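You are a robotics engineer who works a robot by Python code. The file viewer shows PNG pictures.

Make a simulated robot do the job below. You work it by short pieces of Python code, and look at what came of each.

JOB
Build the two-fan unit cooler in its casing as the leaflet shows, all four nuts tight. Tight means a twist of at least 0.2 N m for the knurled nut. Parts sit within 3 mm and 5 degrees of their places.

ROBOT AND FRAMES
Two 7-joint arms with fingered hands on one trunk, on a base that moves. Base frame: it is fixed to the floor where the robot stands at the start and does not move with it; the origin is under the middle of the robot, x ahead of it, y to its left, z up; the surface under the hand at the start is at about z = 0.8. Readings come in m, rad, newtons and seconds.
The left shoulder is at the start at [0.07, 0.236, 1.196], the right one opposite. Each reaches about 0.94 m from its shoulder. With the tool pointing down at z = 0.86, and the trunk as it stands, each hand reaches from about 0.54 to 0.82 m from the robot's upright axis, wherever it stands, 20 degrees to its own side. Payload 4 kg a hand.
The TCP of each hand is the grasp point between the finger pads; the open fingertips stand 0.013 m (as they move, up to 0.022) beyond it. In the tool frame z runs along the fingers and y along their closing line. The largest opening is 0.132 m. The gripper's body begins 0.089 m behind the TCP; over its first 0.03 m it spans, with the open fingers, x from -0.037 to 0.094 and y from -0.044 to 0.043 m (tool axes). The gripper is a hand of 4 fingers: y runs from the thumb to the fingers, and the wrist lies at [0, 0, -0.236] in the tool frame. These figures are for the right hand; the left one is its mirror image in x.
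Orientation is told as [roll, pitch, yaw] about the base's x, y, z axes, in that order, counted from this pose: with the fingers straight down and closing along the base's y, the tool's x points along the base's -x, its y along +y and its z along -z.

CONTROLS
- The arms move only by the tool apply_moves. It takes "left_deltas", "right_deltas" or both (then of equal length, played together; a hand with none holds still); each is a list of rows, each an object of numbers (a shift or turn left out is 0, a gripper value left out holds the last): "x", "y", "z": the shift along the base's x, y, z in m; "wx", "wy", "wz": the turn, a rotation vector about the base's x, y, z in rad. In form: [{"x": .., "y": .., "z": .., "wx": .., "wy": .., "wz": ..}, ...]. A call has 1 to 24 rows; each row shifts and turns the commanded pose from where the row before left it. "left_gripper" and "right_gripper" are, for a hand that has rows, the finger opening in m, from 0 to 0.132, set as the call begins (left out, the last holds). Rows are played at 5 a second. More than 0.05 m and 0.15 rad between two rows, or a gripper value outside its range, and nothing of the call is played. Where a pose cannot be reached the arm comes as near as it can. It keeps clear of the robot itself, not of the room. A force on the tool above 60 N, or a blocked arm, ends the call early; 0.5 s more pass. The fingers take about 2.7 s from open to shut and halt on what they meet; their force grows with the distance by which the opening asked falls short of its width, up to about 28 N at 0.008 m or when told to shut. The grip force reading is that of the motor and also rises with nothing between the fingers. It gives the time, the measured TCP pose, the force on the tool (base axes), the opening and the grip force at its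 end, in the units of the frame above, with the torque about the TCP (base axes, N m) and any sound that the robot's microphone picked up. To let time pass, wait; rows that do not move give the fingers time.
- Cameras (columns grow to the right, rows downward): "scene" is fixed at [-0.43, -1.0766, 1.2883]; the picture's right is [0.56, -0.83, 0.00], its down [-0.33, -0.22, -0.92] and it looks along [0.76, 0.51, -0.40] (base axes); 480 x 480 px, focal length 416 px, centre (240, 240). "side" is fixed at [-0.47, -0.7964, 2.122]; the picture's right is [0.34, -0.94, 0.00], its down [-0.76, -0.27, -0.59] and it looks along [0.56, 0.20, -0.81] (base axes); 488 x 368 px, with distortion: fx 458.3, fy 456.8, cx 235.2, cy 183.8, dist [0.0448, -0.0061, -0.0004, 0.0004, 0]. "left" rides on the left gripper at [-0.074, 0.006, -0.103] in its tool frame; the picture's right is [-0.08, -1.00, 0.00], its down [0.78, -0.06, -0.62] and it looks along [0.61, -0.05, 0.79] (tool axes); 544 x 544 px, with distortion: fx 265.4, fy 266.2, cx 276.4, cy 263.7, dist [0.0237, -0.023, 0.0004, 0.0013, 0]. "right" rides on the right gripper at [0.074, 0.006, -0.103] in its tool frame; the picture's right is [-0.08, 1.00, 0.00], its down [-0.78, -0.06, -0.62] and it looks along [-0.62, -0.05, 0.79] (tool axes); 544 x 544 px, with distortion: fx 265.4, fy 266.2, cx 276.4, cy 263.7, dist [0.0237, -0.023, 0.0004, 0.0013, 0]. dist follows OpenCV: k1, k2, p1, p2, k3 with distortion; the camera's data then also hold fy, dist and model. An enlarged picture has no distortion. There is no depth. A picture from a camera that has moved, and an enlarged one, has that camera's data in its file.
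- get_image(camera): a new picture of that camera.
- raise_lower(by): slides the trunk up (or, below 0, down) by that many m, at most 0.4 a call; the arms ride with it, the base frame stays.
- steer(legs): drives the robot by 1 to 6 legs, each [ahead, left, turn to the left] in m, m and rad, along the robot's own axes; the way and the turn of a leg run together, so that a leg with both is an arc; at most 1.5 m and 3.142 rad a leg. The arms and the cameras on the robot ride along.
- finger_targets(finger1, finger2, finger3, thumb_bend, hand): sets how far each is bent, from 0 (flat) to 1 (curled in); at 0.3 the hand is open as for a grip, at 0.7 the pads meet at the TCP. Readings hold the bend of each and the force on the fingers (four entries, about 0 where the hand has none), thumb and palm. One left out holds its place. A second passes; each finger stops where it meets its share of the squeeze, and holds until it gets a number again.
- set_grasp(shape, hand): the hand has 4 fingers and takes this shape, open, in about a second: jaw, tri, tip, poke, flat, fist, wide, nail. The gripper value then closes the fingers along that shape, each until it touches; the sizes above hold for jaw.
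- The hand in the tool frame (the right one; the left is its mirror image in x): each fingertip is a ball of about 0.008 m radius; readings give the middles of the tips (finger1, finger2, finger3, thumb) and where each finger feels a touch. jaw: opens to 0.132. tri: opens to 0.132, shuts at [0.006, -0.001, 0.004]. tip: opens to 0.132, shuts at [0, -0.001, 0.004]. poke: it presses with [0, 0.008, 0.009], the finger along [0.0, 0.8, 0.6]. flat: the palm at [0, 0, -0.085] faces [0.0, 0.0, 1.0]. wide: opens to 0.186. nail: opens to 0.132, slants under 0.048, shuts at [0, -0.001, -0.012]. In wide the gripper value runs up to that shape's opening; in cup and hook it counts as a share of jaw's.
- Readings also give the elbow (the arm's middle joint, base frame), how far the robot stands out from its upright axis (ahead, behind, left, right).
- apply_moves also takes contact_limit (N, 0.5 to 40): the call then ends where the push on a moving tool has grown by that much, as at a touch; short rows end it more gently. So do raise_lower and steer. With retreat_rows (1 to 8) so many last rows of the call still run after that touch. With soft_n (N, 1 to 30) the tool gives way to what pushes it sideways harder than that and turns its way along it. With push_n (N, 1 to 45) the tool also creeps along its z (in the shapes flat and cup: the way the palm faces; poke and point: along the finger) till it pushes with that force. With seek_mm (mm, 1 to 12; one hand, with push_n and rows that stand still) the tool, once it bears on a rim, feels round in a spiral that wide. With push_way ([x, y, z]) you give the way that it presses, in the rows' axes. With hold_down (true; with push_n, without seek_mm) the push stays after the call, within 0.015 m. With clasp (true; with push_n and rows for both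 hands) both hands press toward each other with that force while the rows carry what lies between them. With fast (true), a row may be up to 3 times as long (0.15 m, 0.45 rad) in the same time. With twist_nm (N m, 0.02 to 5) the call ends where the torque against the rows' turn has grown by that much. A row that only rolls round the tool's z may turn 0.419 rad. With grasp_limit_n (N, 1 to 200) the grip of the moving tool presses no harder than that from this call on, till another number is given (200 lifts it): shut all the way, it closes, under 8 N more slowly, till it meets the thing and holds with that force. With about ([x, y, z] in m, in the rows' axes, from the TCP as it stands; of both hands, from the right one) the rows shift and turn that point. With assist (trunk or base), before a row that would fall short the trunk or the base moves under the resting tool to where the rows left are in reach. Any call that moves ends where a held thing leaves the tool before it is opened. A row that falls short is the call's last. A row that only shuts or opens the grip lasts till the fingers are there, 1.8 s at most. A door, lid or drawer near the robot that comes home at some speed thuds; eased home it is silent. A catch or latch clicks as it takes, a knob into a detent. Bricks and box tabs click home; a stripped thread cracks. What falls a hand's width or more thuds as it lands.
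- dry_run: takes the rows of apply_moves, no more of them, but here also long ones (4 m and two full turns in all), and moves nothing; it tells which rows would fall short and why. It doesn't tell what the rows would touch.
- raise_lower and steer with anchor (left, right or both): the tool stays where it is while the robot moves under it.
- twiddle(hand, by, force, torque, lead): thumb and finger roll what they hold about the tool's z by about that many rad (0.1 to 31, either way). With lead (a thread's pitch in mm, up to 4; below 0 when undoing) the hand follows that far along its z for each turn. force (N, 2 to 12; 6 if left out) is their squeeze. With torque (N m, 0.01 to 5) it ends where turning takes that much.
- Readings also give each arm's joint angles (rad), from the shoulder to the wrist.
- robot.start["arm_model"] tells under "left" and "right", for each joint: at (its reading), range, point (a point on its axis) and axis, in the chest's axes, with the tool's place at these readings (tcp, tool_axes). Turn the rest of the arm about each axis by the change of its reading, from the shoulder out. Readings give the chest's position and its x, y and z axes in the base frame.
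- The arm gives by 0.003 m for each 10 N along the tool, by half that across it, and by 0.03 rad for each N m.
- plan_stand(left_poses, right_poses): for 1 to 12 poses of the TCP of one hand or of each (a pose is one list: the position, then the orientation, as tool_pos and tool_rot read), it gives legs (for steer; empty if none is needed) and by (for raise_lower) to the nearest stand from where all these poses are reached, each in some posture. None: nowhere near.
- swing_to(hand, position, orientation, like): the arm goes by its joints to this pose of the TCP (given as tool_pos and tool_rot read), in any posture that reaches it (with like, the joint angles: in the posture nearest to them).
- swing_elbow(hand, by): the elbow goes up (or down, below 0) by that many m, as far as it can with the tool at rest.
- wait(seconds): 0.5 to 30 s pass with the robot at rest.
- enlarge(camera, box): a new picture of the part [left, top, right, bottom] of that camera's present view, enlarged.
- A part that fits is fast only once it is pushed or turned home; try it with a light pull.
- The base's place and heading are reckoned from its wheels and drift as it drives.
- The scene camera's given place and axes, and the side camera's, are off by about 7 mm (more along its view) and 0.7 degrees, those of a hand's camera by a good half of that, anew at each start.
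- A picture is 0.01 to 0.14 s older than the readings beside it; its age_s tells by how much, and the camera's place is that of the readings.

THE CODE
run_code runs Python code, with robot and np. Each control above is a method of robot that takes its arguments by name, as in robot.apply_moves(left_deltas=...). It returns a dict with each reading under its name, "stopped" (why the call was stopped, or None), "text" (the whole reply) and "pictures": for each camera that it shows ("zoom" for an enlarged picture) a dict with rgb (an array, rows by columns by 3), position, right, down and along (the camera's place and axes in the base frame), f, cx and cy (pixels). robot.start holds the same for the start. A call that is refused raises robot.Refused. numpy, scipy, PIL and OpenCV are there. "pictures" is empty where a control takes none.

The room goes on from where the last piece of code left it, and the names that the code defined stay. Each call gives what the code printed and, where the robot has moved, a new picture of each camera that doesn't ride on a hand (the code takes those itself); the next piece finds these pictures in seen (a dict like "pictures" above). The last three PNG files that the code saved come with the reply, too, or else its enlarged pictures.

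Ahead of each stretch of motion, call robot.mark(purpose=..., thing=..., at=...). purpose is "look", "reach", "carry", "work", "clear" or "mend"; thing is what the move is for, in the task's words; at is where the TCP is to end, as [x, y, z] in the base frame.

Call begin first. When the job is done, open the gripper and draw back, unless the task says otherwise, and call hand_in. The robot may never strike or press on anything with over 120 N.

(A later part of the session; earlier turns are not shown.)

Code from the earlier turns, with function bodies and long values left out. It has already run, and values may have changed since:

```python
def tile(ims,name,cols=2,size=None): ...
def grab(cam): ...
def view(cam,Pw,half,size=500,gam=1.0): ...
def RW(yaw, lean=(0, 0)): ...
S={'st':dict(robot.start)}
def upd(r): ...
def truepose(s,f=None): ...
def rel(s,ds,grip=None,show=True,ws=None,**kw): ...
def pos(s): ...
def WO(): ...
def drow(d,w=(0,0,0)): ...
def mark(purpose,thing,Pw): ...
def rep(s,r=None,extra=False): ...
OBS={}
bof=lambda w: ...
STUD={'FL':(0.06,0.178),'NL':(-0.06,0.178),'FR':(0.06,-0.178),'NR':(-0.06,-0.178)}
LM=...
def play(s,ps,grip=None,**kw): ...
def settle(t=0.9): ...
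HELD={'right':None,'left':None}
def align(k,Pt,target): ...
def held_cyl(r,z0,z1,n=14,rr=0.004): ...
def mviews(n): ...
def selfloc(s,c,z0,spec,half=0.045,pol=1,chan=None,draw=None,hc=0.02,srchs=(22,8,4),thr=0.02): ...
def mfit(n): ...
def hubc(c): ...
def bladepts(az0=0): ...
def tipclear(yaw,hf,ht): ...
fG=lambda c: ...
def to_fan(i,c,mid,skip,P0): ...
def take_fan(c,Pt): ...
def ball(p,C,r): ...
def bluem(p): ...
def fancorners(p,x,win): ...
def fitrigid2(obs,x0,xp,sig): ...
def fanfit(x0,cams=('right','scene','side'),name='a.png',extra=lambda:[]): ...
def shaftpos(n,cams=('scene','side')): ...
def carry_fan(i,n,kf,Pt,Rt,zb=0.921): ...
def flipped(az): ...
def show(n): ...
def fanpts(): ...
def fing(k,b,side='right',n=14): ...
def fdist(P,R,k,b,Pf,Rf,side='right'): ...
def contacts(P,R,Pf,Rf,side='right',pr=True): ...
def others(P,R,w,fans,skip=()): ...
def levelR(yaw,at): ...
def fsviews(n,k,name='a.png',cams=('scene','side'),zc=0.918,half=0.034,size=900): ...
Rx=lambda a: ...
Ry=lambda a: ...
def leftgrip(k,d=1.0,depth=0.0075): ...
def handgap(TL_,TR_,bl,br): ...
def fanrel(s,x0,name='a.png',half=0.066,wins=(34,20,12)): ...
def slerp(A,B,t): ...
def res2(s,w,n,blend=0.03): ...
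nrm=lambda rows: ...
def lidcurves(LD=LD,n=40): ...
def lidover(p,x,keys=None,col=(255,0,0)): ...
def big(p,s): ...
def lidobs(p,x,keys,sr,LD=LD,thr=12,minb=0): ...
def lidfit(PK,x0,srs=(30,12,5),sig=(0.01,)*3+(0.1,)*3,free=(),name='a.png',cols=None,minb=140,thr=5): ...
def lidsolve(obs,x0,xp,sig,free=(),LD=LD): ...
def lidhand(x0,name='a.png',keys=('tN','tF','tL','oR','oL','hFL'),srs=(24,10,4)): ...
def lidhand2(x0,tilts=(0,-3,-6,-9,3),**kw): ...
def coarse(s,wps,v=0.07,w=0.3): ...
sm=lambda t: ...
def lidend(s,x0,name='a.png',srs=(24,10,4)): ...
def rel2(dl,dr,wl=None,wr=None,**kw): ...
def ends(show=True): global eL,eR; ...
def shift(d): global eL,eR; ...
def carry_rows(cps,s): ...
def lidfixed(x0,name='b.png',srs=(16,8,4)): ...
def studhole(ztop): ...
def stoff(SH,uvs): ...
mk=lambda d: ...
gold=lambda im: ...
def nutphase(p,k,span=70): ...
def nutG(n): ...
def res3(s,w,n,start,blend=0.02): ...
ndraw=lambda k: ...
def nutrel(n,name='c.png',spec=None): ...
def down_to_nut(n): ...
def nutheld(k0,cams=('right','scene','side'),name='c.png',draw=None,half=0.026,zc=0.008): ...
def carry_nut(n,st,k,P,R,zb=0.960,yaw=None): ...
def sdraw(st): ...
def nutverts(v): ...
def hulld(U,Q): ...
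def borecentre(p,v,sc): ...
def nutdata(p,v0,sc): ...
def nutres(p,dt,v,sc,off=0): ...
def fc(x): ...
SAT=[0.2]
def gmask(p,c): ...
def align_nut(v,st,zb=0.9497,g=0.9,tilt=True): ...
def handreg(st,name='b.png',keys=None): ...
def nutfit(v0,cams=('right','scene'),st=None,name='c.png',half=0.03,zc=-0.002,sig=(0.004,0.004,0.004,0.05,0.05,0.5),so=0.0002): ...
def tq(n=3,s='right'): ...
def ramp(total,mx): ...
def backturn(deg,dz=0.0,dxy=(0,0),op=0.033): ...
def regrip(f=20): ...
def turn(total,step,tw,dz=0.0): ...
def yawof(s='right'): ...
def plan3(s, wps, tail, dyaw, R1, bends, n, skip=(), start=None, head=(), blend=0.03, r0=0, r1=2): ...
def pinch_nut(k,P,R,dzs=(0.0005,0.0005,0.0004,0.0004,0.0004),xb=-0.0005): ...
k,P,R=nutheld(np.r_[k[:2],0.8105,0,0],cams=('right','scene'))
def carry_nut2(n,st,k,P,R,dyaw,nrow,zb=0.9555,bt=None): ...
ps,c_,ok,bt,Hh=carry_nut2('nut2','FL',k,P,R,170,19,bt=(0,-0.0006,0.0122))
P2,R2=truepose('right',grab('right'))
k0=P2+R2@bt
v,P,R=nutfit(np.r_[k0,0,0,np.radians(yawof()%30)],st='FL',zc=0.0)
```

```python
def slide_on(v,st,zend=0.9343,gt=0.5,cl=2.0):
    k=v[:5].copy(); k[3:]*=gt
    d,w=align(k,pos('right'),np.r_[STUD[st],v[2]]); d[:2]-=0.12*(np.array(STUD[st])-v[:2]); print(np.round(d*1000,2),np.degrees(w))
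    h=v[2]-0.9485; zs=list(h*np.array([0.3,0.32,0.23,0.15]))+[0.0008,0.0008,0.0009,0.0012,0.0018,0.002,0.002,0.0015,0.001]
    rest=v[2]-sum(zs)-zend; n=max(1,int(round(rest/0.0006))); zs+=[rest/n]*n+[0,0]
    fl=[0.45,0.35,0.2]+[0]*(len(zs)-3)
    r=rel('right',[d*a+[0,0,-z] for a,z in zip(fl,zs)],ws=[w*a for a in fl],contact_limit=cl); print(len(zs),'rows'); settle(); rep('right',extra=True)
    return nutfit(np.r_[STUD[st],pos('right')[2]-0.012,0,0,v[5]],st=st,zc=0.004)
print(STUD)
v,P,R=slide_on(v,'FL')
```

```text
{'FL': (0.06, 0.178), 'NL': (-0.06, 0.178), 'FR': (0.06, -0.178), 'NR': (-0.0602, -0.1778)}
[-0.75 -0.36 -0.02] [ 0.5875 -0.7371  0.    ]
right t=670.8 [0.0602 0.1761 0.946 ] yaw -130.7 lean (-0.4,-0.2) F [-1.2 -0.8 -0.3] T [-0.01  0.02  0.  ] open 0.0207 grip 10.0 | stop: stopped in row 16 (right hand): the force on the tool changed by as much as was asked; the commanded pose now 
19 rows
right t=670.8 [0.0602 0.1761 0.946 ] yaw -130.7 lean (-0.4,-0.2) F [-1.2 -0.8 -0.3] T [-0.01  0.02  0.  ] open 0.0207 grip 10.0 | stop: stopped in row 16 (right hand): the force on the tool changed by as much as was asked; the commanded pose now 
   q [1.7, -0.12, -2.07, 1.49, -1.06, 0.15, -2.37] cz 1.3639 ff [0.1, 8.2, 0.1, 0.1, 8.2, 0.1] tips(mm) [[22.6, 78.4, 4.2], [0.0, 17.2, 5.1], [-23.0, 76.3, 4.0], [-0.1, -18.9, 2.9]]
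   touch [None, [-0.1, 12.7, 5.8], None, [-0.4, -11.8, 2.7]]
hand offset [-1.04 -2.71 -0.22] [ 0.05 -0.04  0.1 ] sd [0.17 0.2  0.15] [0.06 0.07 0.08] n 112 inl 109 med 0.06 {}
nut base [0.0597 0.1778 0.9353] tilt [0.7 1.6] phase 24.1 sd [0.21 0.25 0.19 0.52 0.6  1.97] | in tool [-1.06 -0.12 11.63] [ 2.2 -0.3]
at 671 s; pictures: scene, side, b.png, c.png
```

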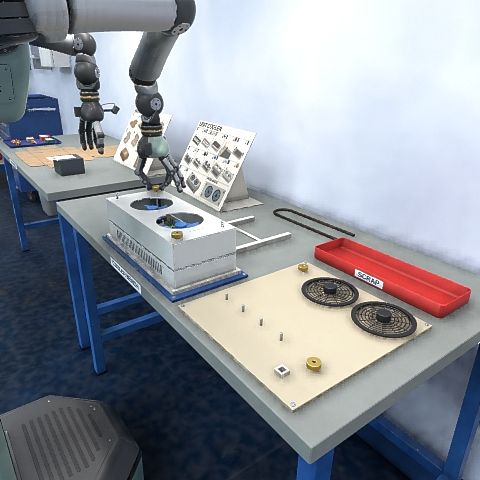

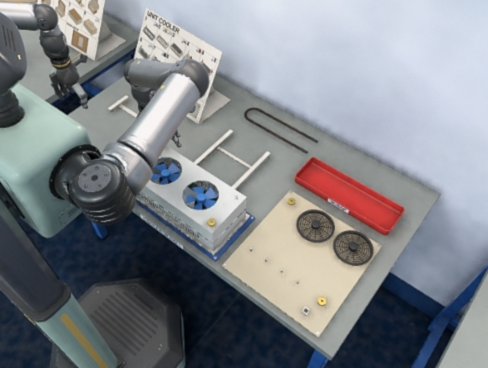

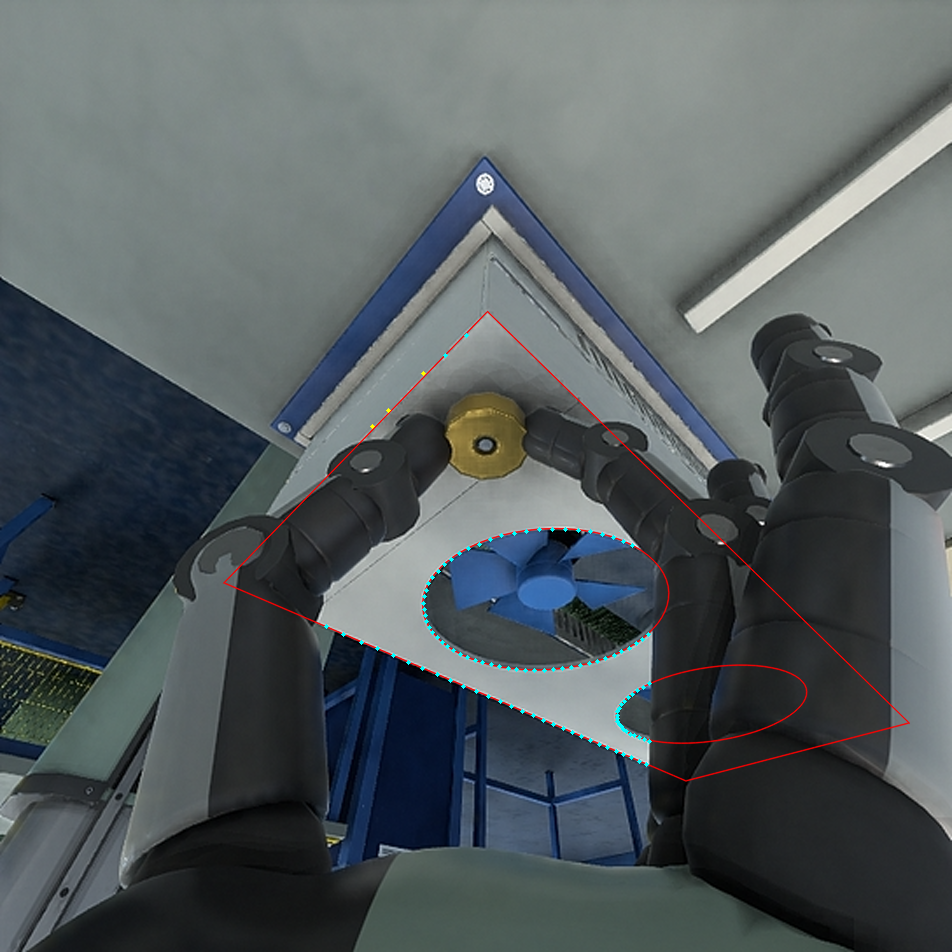

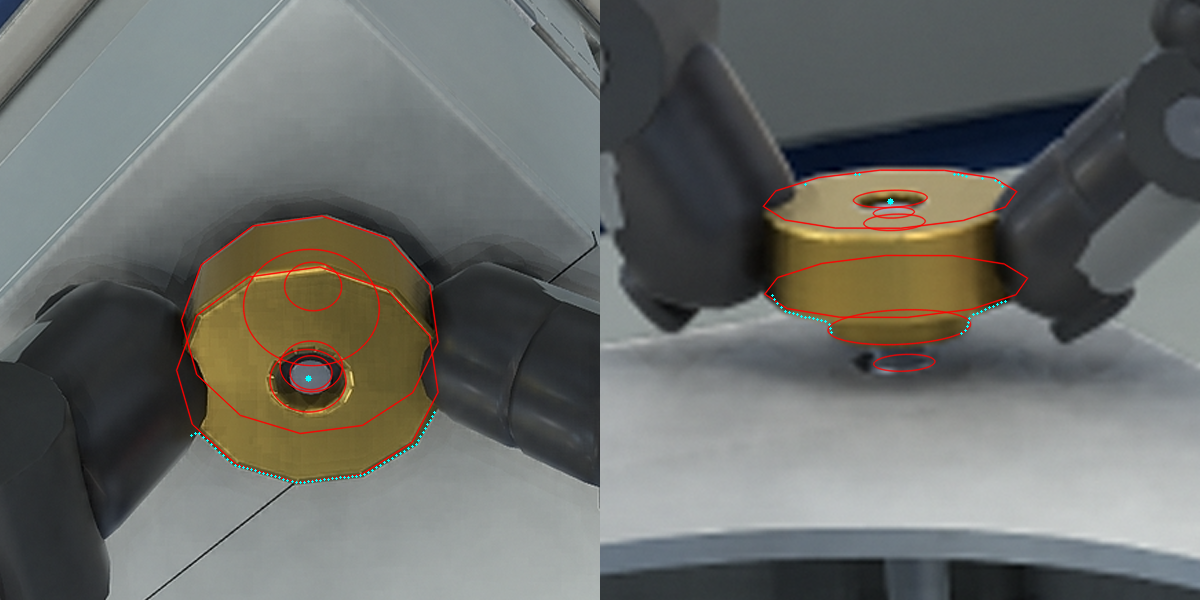

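```python
def j7(): return S['st']['right_joint angles'][6]
def spin(dzturn=-0.0008,top=2.82,mx=0.3,tw=0.15,total=None):
    a=(top-j7()) if total is None else total; ws=ramp(a,mx)
    r=rel('right',[(0,0,dzturn*w/6.283) for w in ws],ws=[(0,0,-w) for w in ws],twist_nm=tw); rep('right',extra=True); return a,r
mark('work','knurled nut 2',np.r_[STUD['FL'],0.944])
pA=view('scene',np.r_[STUD['FL'],0.938],0.022,800)
TT=0; a,r=spin(); TT+=a
p=view('scene',np.r_[STUD['FL'],0.938],0.022,800); tile([pA['rgb'],p['rgb']],'a.png',2); print(TT/6.283)
```

```text
right t=675.0 [0.0604 0.176  0.9459] yaw -68.0 lean (0.2,-0.5) F [-1.3  0.4 -1.2] T [ 0.02 -0.03  0.03] open 0.0197 grip 10.9 | stop: -
right t=675.0 [0.0604 0.176  0.9459] yaw -68.0 lean (0.2,-0.5) F [-1.3  0.4 -1.2] T [ 0.02 -0.03  0.03] open 0.0197 grip 10.9 | stop: -
   q [1.55, -0.05, -1.86, 1.44, -1.27, 0.01, 2.7] cz 1.36 ff [0.0, 7.9, 0.0, 0.1, 9.3, 0.0] tips(mm) [[22.6, 78.4, 4.2], [0.0, 17.2, 5.1], [-23.0, 76.3, 4.0], [-0.1, -18.9, 2.9]]
   touch [None, [0.3, 11.6, 5.9], None, [0.4, -11.6, 2.5]]
0.8257201973579499
at 675 s; pictures: scene, side, a.png
```

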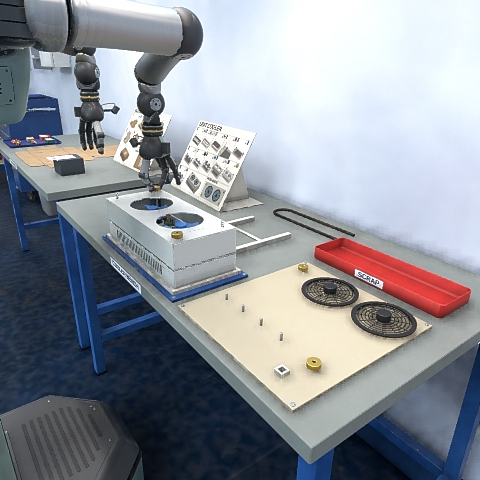

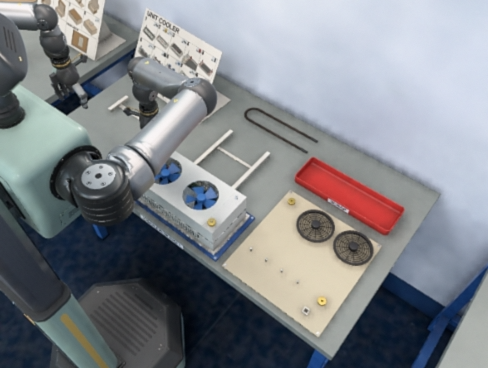

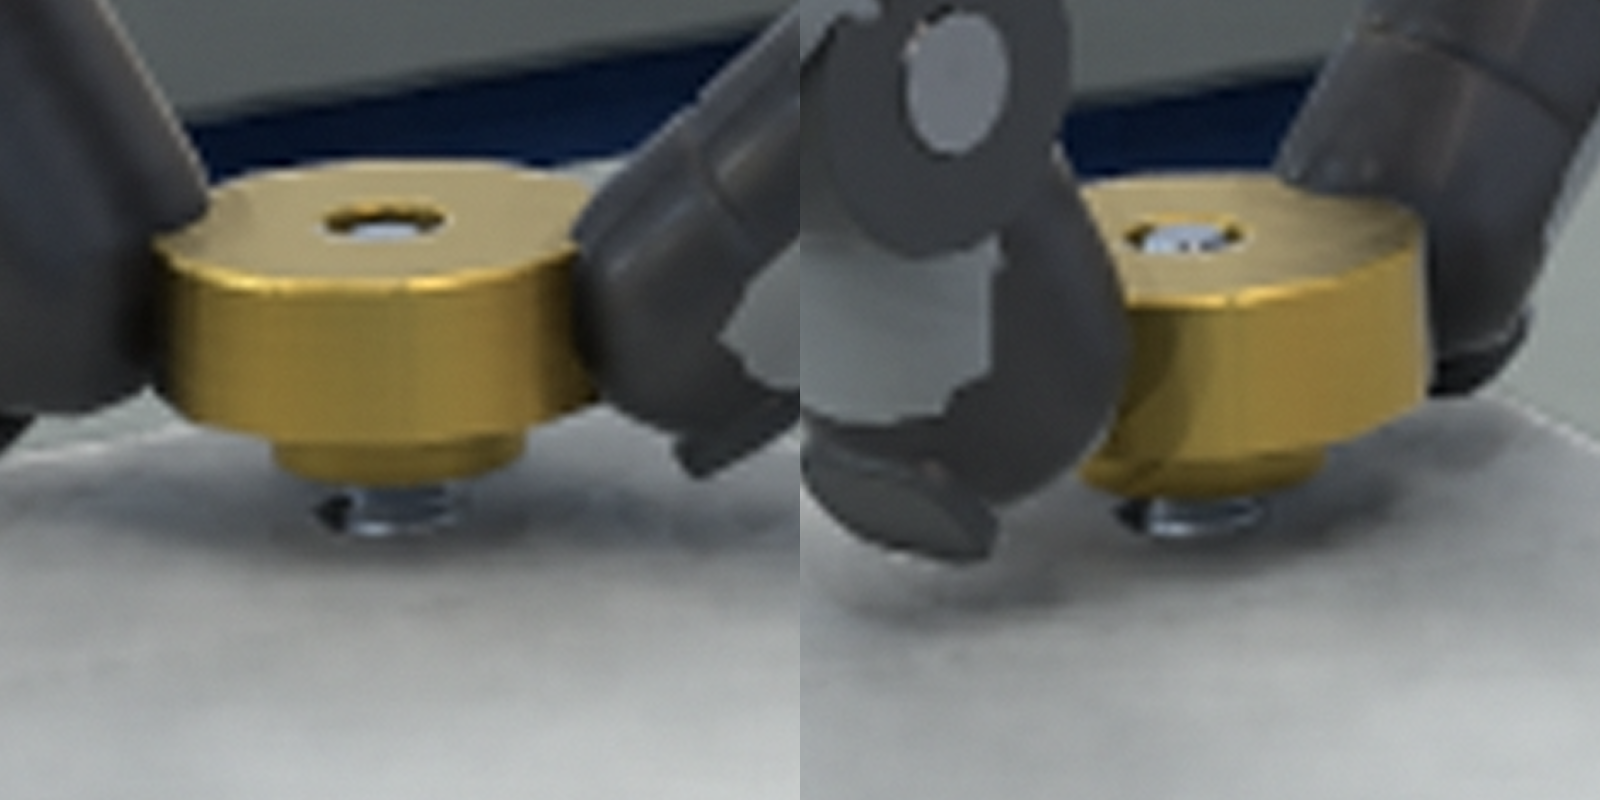

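```python
def regrip(f=9):
    rel('right',[(0,0,0)],grip=0.0,grasp_limit_n=f,show=False)
    for i in range(3):
        if S['st']['right_gripper_force']>0.75*f: break
        upd(robot.wait(seconds=0.5))
    rep('right',extra=True)
backturn(318); print(j7())
regrip(9)
a,r=spin(total=np.radians(318)); TT+=a
p=view('scene',np.r_[STUD['FL'],0.938],0.022,800); tile([pA['rgb'],p['rgb']],'a.png',2); print(TT/6.283)
```

```text
right t=680.3 [0.0603 0.1764 0.9465] yaw -109.7 lean (-0.5,-0.4) F [ 0.3 -0.5  0.6] T [ 0.02 -0.02 -0.01] open 0.0327 grip 0.0 | stop: -
-2.618
right t=681.4 [0.0602 0.1754 0.9466] yaw -110.1 lean (-0.4,-0.5) F [-0.7 -0.7  0. ] T [ 0.02 -0.02 -0.02] open 0.0208 grip 9.0 | stop: -
   q [1.82, -0.19, -2.24, 1.53, -0.86, 0.26, -2.62] cz 1.3634 ff [0.1, 5.6, 0.0, 0.1, 6.4, 0.0] tips(mm) [[22.7, 98.0, -7.8], [-0.3, 17.2, 5.2], [-23.8, 100.4, -9.5], [0.3, -20.4, 3.2]]
   meanF [-0.3 -0.2  0.2]   touch [None, [-0.1, 11.0, 4.9], None, [-0.4, -13.1, 3.5]]
right t=685.9 [0.0596 0.1764 0.9475] yaw -67.8 lean (0.2,-0.7) F [ 0.1 -1.  -0.3] T [-0.02 -0.02  0.03] open 0.0203 grip 8.2 | stop: -
right t=685.9 [0.0596 0.1764 0.9475] yaw -67.8 lean (0.2,-0.7) F [ 0.1 -1.  -0.3] T [-0.02 -0.02  0.03] open 0.0203 grip 8.2 | stop: -
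   q [1.54, -0.05, -1.84, 1.44, -1.28, 0.01, 2.69] cz 1.3568 ff [0.0, 8.5, 0.0, 0.0, 7.8, 0.1] tips(mm) [[23.2, 77.4, 3.0], [-0.3, 17.2, 5.2], [-22.8, 78.3, 4.5], [0.3, -20.4, 3.2]]
   touch [None, [0.5, 10.7, 4.8], None, [-0.1, -12.9, 4.1]]
1.7090795832153378
at 686 s; pictures: scene, side, a.png
```

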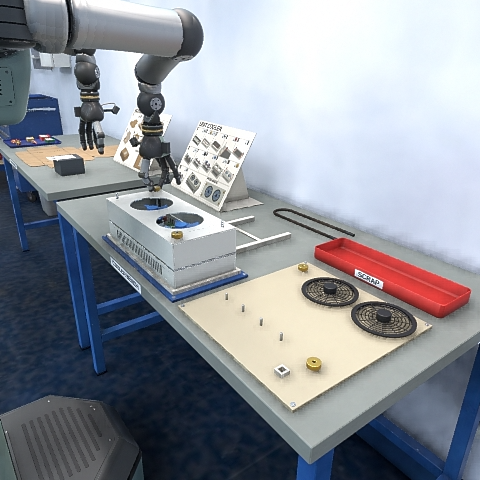

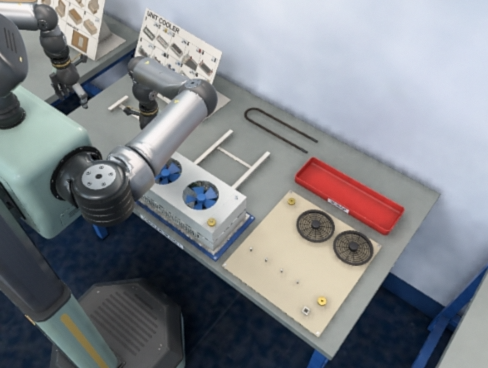

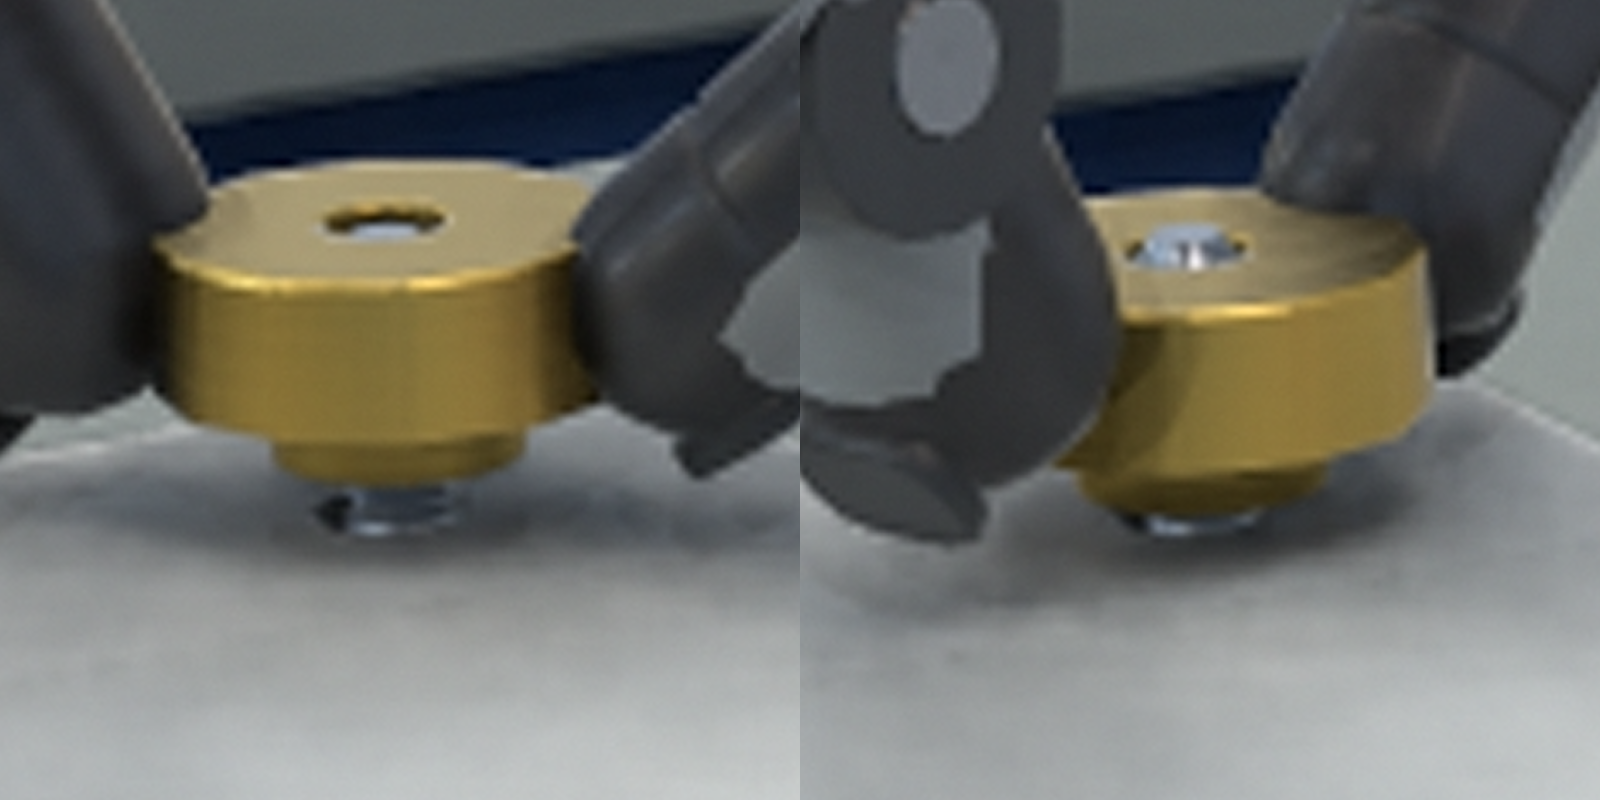

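```python
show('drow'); print(drow((0,0,-0.00004),(0,0,-0.3)))
v,P,R=nutfit(np.r_[STUD['FL'],0.9335,0,0,np.radians(yawof()%30)],st='FL',zc=0.004); print(P,pos('right'))
```

```text
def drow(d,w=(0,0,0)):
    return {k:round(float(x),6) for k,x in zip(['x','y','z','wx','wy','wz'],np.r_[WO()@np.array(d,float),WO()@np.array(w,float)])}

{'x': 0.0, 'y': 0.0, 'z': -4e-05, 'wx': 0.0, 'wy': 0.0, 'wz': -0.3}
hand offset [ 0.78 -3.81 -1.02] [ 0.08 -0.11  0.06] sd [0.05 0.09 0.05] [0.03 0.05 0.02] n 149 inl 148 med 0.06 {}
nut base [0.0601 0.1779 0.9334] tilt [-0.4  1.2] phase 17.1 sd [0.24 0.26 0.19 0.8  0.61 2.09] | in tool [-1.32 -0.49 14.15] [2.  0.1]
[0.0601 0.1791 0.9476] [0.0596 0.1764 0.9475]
at 686 s; pictures: b.png, c.png
```

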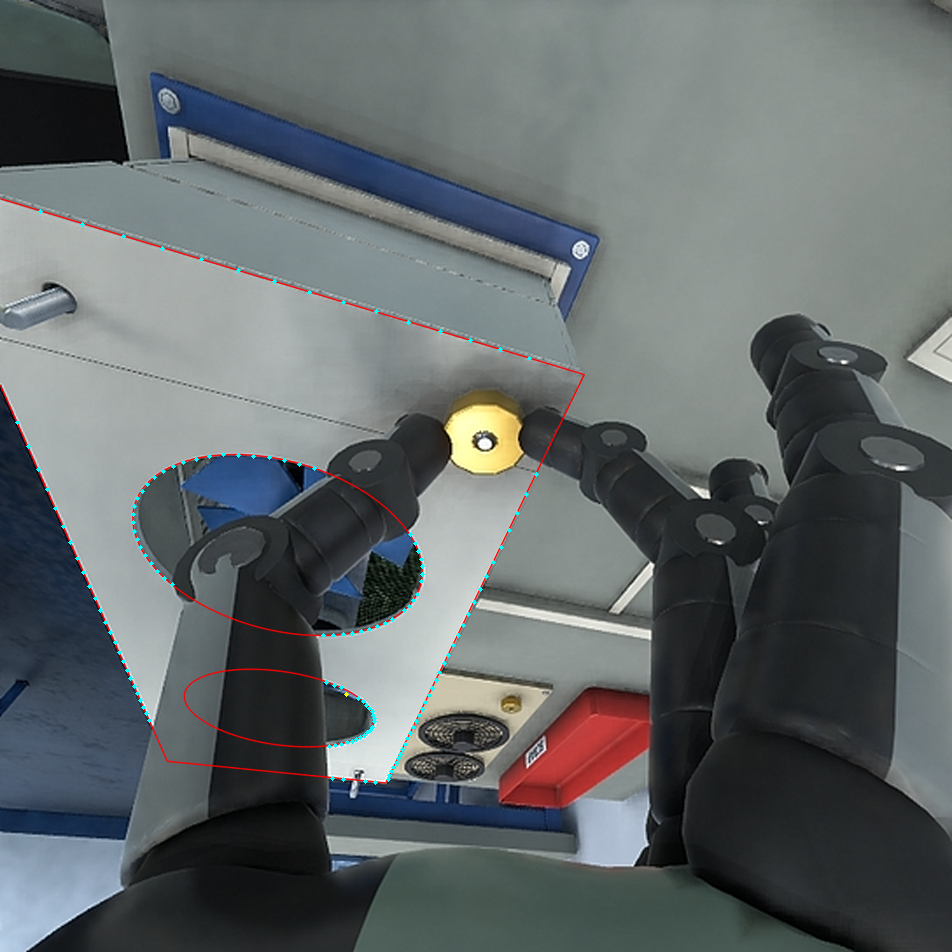

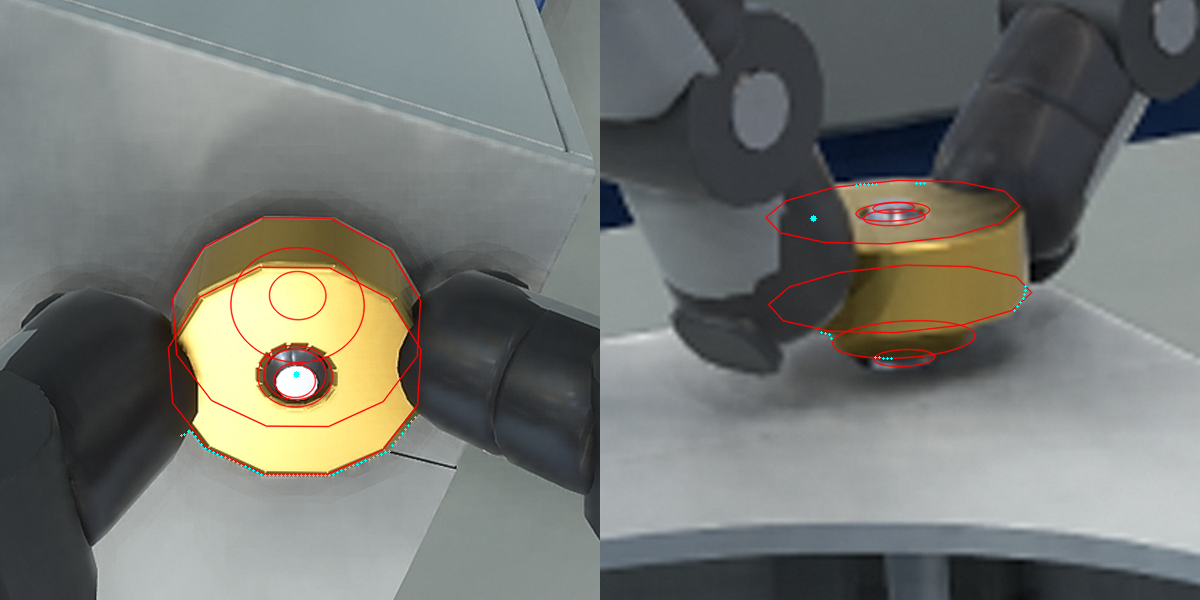

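```python
backturn(322,dz=-0.0015); print(j7())
v,P,R=nutfit(np.r_[STUD['FL'],0.9335,0,0,v[5]],st='FL',zc=0.004); print(P,pos('right'))
regrip(9)
a,r=spin(total=np.radians(326),dzturn=-0.0005); TT+=a
p=view('scene',np.r_[STUD['FL'],0.938],0.022,800); tile([pA['rgb'],p['rgb']],'a.png',2); print(TT/6.283)
```

```text
right t=691.2 [0.0591 0.1756 0.946 ] yaw -105.9 lean (-0.3,-0.4) F [ 0.9 -0.2 -0.7] T [-0.    0.04  0.02] open 0.0328 grip 0.0 | stop: -
-2.686
hand offset [-0.07 -2.06  0.04] [ 0.21 -0.09  0.07] sd [0.06 0.09 0.06] [0.02 0.04 0.03] n 211 inl 197 med 0.07 {}
nut base [0.0597 0.1779 0.9336] tilt [0.8 1.5] phase 16.5 sd [0.18 0.24 0.18 0.43 0.48 1.26] | in tool [-0.8  -0.29 12.59] [2.3 0.5]
[0.0601 0.1784 0.9462] [0.0591 0.1756 0.946 ]
right t=692.7 [0.0594 0.1764 0.9453] yaw -105.9 lean (-0.6,-0.7) F [ 1.3  0.6 -0.5] T [0.02 0.02 0.  ] open 0.0197 grip 8.7 | stop: -
   q [1.83, -0.18, -2.23, 1.55, -0.86, 0.25, -2.68] cz 1.356 ff [0.1, 8.1, 0.0, 0.0, 8.3, 0.0] tips(mm) [[22.7, 90.6, -3.0], [-0.3, 17.2, 5.4], [-23.0, 92.0, -4.2], [0.1, -20.2, 3.6]]
   meanF [-0.2  0.4  0.2]   touch [None, [0.1, 10.8, 4.8], None, [-0.6, -13.9, 3.1]]
right t=697.5 [0.0594 0.1764 0.9452] yaw -71.9 lean (0.1,-0.7) F [-0.4  1.1 -0.7] T [-0.01  0.04  0.06] open 0.0191 grip 8.9 | stop: -
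right t=697.5 [0.0594 0.1764 0.9452] yaw -71.9 lean (0.1,-0.7) F [-0.4  1.1 -0.7] T [-0.01  0.04  0.06] open 0.0191 grip 8.9 | stop: -
   q [1.55, -0.05, -1.87, 1.45, -1.25, 0.02, 2.77] cz 1.3612 ff [0.0, 7.9, 0.0, 0.0, 8.2, 0.0] tips(mm) [[23.1, 82.4, 1.6], [-0.3, 17.2, 5.4], [-23.0, 78.1, 4.3], [-0.6, -19.7, 4.3]]
   touch [None, [-0.6, 10.8, 5.1], None, [0.6, -13.6, 4.2]]
2.614661846704358
at 698 s; pictures: scene, side, b.png, c.png, a.png
```

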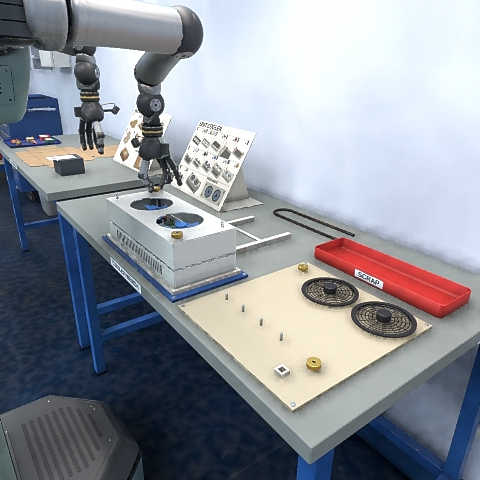

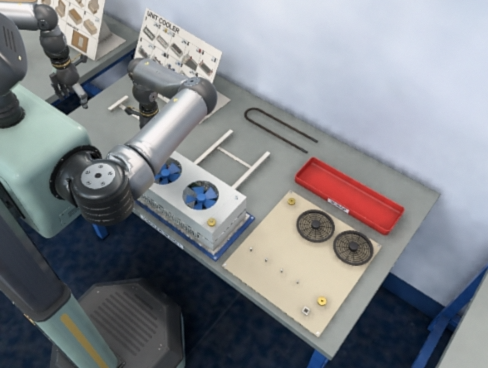

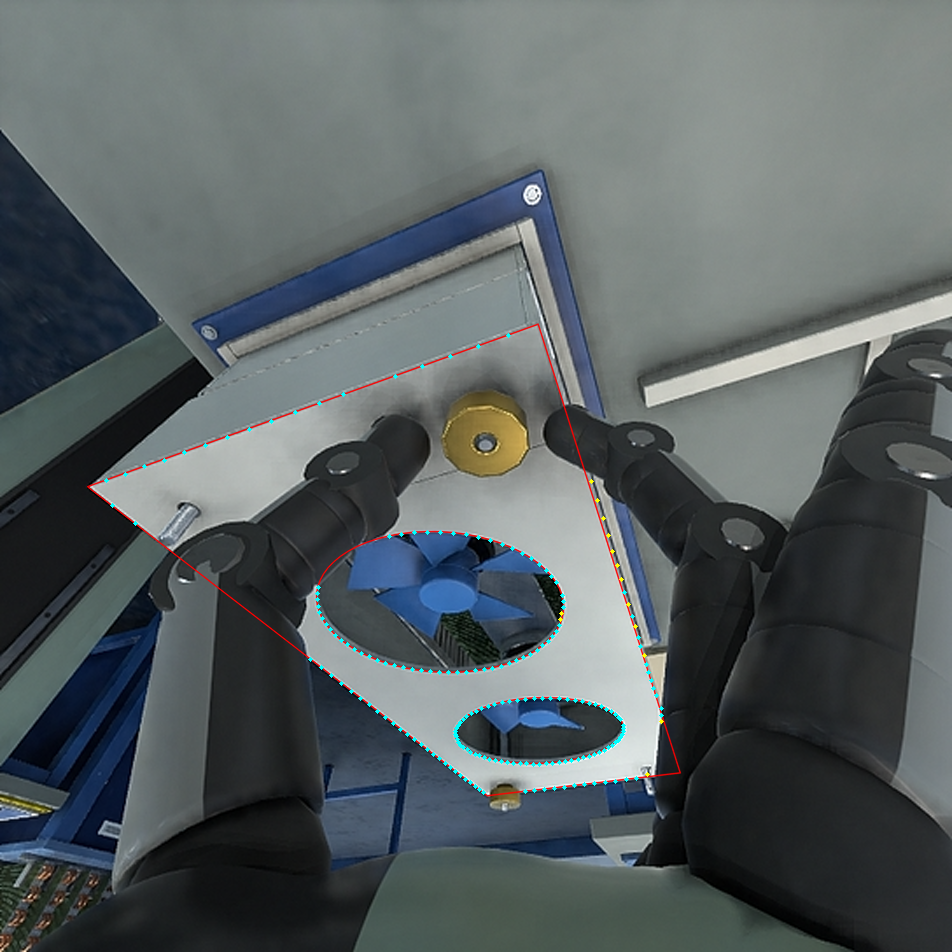

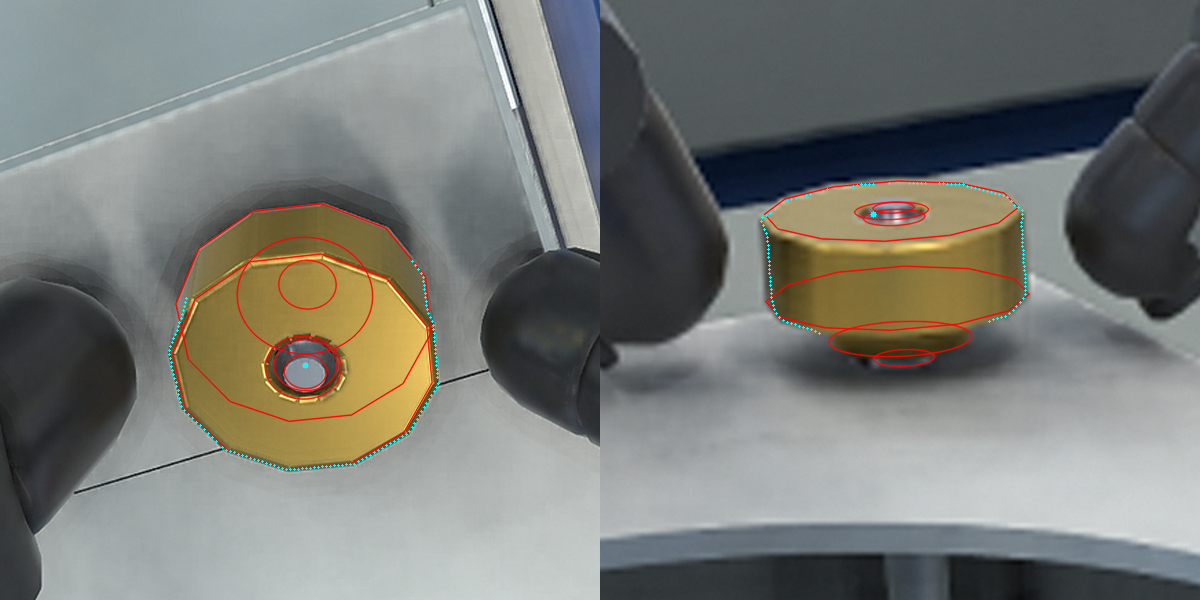

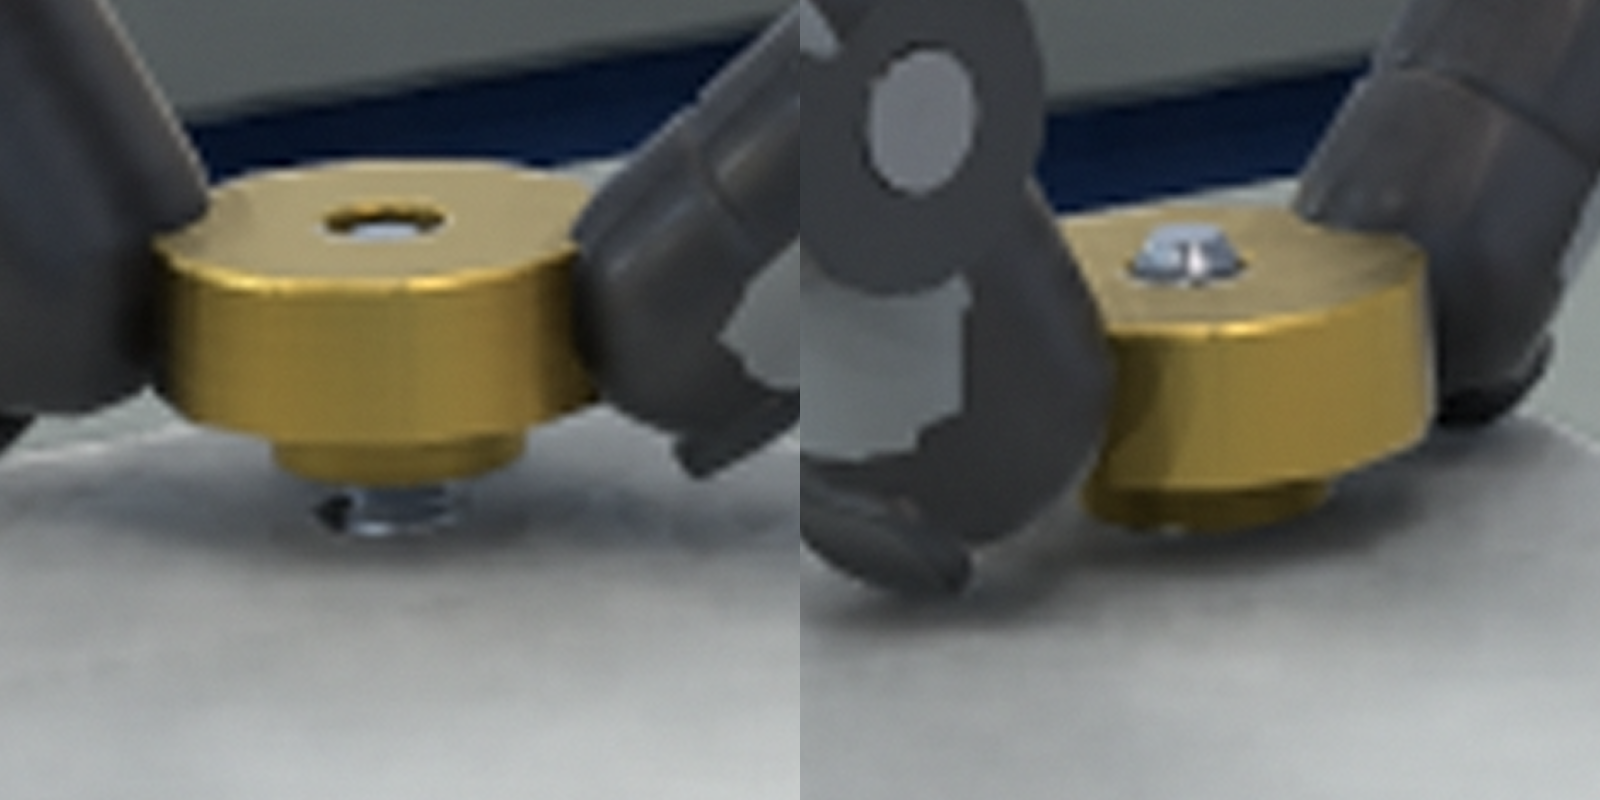

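```python
backturn(328,dz=-0.0011); print(j7())
regrip(9)
a,r=spin(total=np.radians(328),dzturn=-0.0003); TT+=a
p=view('scene',np.r_[STUD['FL'],0.938],0.022,800); tile([pA['rgb'],p['rgb']],'a.png',2); print(TT/6.283)
```

```text
right t=703.3 [0.059  0.175  0.9444] yaw -103.7 lean (-0.3,-0.3) F [-1.3 -0.2  0.1] T [-0.02 -0.01  0.02] open 0.0328 grip 0.2 | stop: -
-2.724
right t=704.4 [0.0591 0.1746 0.9442] yaw -103.9 lean (-0.3,-0.5) F [-0.4  0.5  0. ] T [ 0.02 -0.02 -0.01] open 0.0212 grip 8.6 | stop: -
   q [1.82, -0.18, -2.24, 1.53, -0.86, 0.26, -2.72] cz 1.3609 ff [0.0, 6.0, 0.1, 0.0, 6.6, 0.0] tips(mm) [[23.3, 96.1, -6.3], [-0.4, 18.2, 5.3], [-22.8, 96.7, -6.9], [-0.3, -19.8, 3.2]]
   meanF [-0.2  0.2  0.1]   touch [None, [1.2, 12.0, 5.6], None, [-2.8, -13.4, 2.9]]
right t=709.1 [0.0593 0.1748 0.9439] yaw -71.8 lean (0.4,-0.6) F [-1.9 -0.9  0.4] T [-0.03  0.04  0.03] open 0.0198 grip 8.6 | stop: -
right t=709.1 [0.0593 0.1748 0.9439] yaw -71.8 lean (0.4,-0.6) F [-1.9 -0.9  0.4] T [-0.03  0.04  0.03] open 0.0198 grip 8.6 | stop: -
   q [1.55, -0.06, -1.87, 1.44, -1.26, 0.02, 2.77] cz 1.3586 ff [0.0, 7.1, 0.0, 0.0, 10.1, 0.0] tips(mm) [[22.2, 87.4, -0.9], [-0.1, 16.6, 4.9], [-22.9, 76.5, 2.6], [0.7, -20.1, 4.3]]
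   touch [None, [0.3, 12.3, 4.5], None, [-0.7, -13.5, 4.1]]
3.525799829601286
at 709 s; pictures: scene, side, a.png
```

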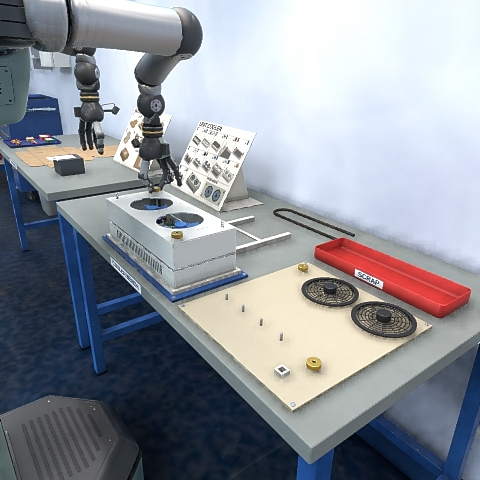

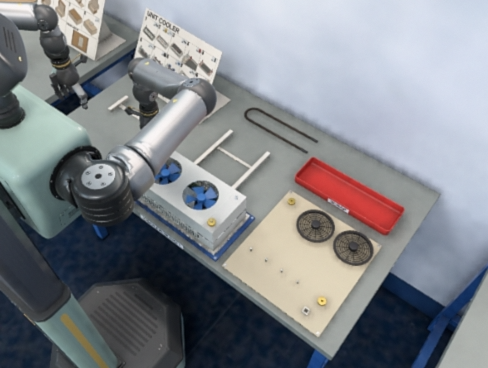

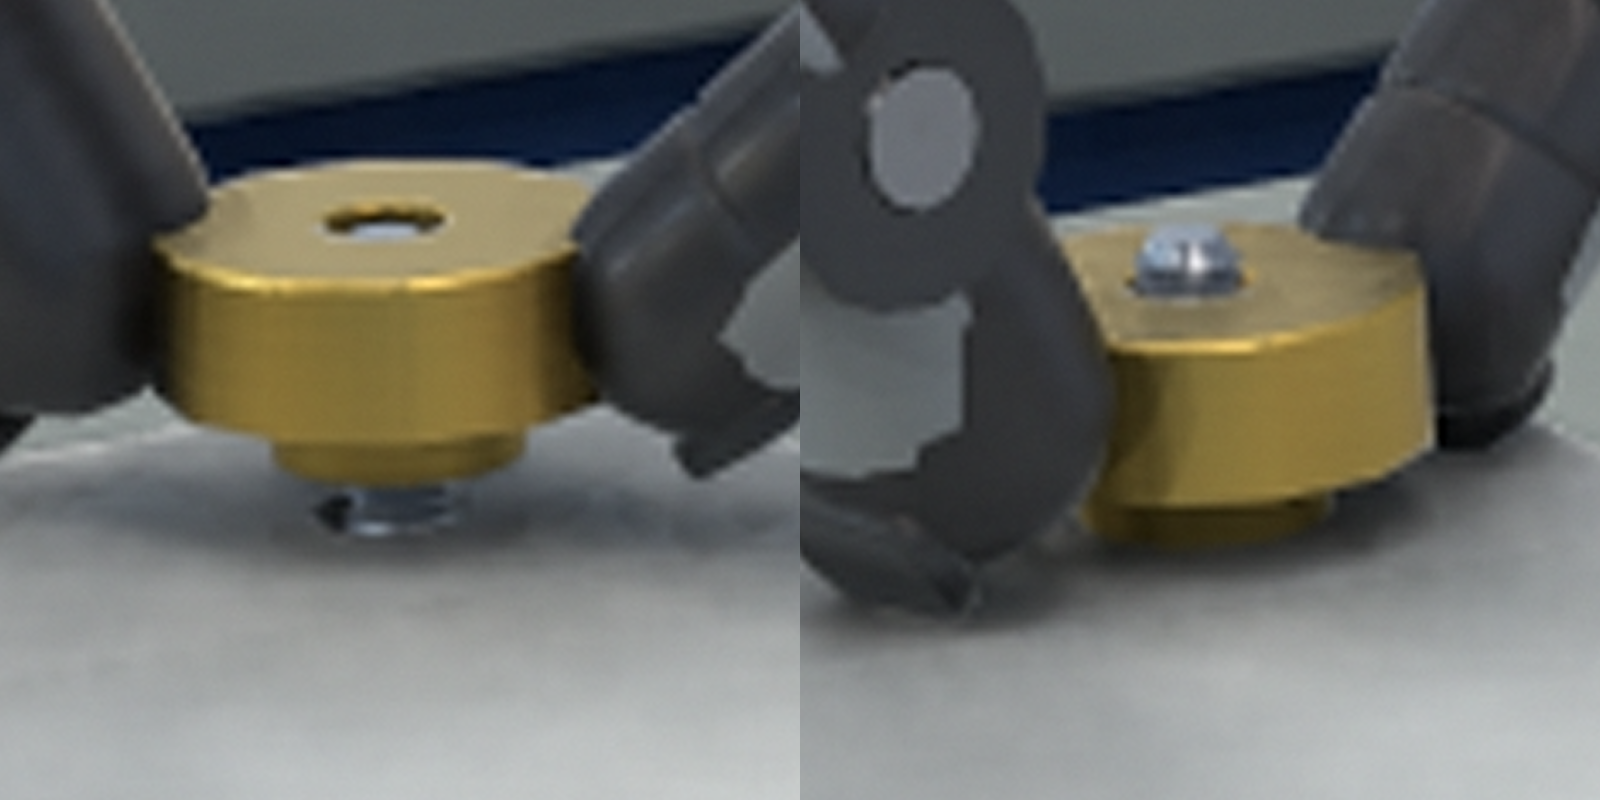

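```python
backturn(328,dz=-0.0002); print(j7())
regrip(10)
a,r=spin(total=np.radians(135),dzturn=0,tw=0.1,mx=0.25); TT+=a
y0=yawof()
def turn(total,step,tw,f=20):
    left=total; y0=yawof()
    while left>1e-3:
        n=min(24,int(np.ceil(left/step-1e-6))); a=min(step,left/n); t0=(np.array(S['st']['right_torque'])@WO())[2]
        r=rel('right',[(0,0,0)]*n,ws=[(0,0,-a)]*n,twist_nm=max(0.08,tw-max(0,t0-0.04)),grasp_limit_n=f); left-=a*n
        if r['stopped']: print(r['stopped']); break
        if (np.array(S['st']['right_torque'])@WO())[2]>0.15: break
    rep('right',extra=True); return r
if not r['stopped']:
    r=turn(np.radians(190),0.07,0.22)
print('turns',(TT+np.radians((y0-yawof())%360))/6.283)
p=view('scene',np.r_[STUD['FL'],0.938],0.022,800); tile([pA['rgb'],p['rgb']],'a.png',2)
```

```text
right t=714.8 [0.0591 0.1769 0.9447] yaw -103.8 lean (-0.1,-0.6) F [-0.7  1.   1.6] T [-0.02  0.08  0.01] open 0.0318 grip 0.1 | stop: -
-2.719
right t=716.1 [0.0588 0.1765 0.9444] yaw -104.0 lean (-0.2,-0.6) F [-1.2  1.1  0.1] T [ 0.01  0.03 -0.05] open 0.0209 grip 9.7 | stop: -
   q [1.83, -0.18, -2.23, 1.54, -0.85, 0.27, -2.72] cz 1.3553 ff [0.0, 8.4, 0.0, 0.0, 9.8, 0.0] tips(mm) [[22.7, 96.4, -6.0], [-0.6, 18.0, 5.2], [-23.2, 95.0, -6.0], [0.6, -19.7, 3.4]]
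   meanF [-0.7 -0.1  2. ]   touch [None, [1.3, 13.0, 5.0], None, [-1.7, -13.3, 4.1]]
right t=719.0 [0.0607 0.1763 0.943 ] yaw 121.0 lean (-0.2,0.8) F [-0.3  1.4 -0.6] T [-0.01  0.02  0.02] open 0.0177 grip 9.7 | stop: -
right t=719.0 [0.0607 0.1763 0.943 ] yaw 121.0 lean (-0.2,0.8) F [-0.3  1.4 -0.6] T [-0.01  0.02  0.02] open 0.0177 grip 9.7 | stop: -
   q [1.6, -0.09, -1.94, 1.44, -1.21, 0.07, -0.56] cz 1.3573 ff [0.0, 7.0, 0.0, 0.0, 7.4, 0.0] tips(mm) [[22.8, 76.3, 4.1], [0.7, 14.9, 3.6], [-22.9, 77.1, 3.7], [-0.1, -16.1, 2.6]]
   touch [None, [0.1, 11.7, 3.3], None, [-0.8, -12.4, 3.1]]
right t=724.1 [0.0609 0.176  0.9428] yaw 24.7 lean (1.1,0.0) F [-2.5 -1.2  0. ] T [0.06 0.01 0.17] open 0.016 grip 19.6 | stop: -
right t=724.1 [0.0609 0.176  0.9428] yaw 24.7 lean (1.1,0.0) F [-2.5 -1.2  0. ] T [0.06 0.01 0.17] open 0.016 grip 19.6 | stop: -
   q [1.6, -0.09, -1.94, 1.43, -1.2, 0.09, 1.1] cz 1.3587 ff [0.0, 17.9, 0.0, 0.0, 17.9, 0.0] tips(mm) [[23.7, 77.3, 3.0], [0.4, 13.9, 4.3], [-22.9, 78.0, 2.4], [0.6, -15.2, 2.1]]
   touch [None, [0.0, 13.1, 4.2], None, [0.3, -11.5, 2.1]]
turns 4.168368902908785
at 724 s; pictures: scene, side, a.png
```

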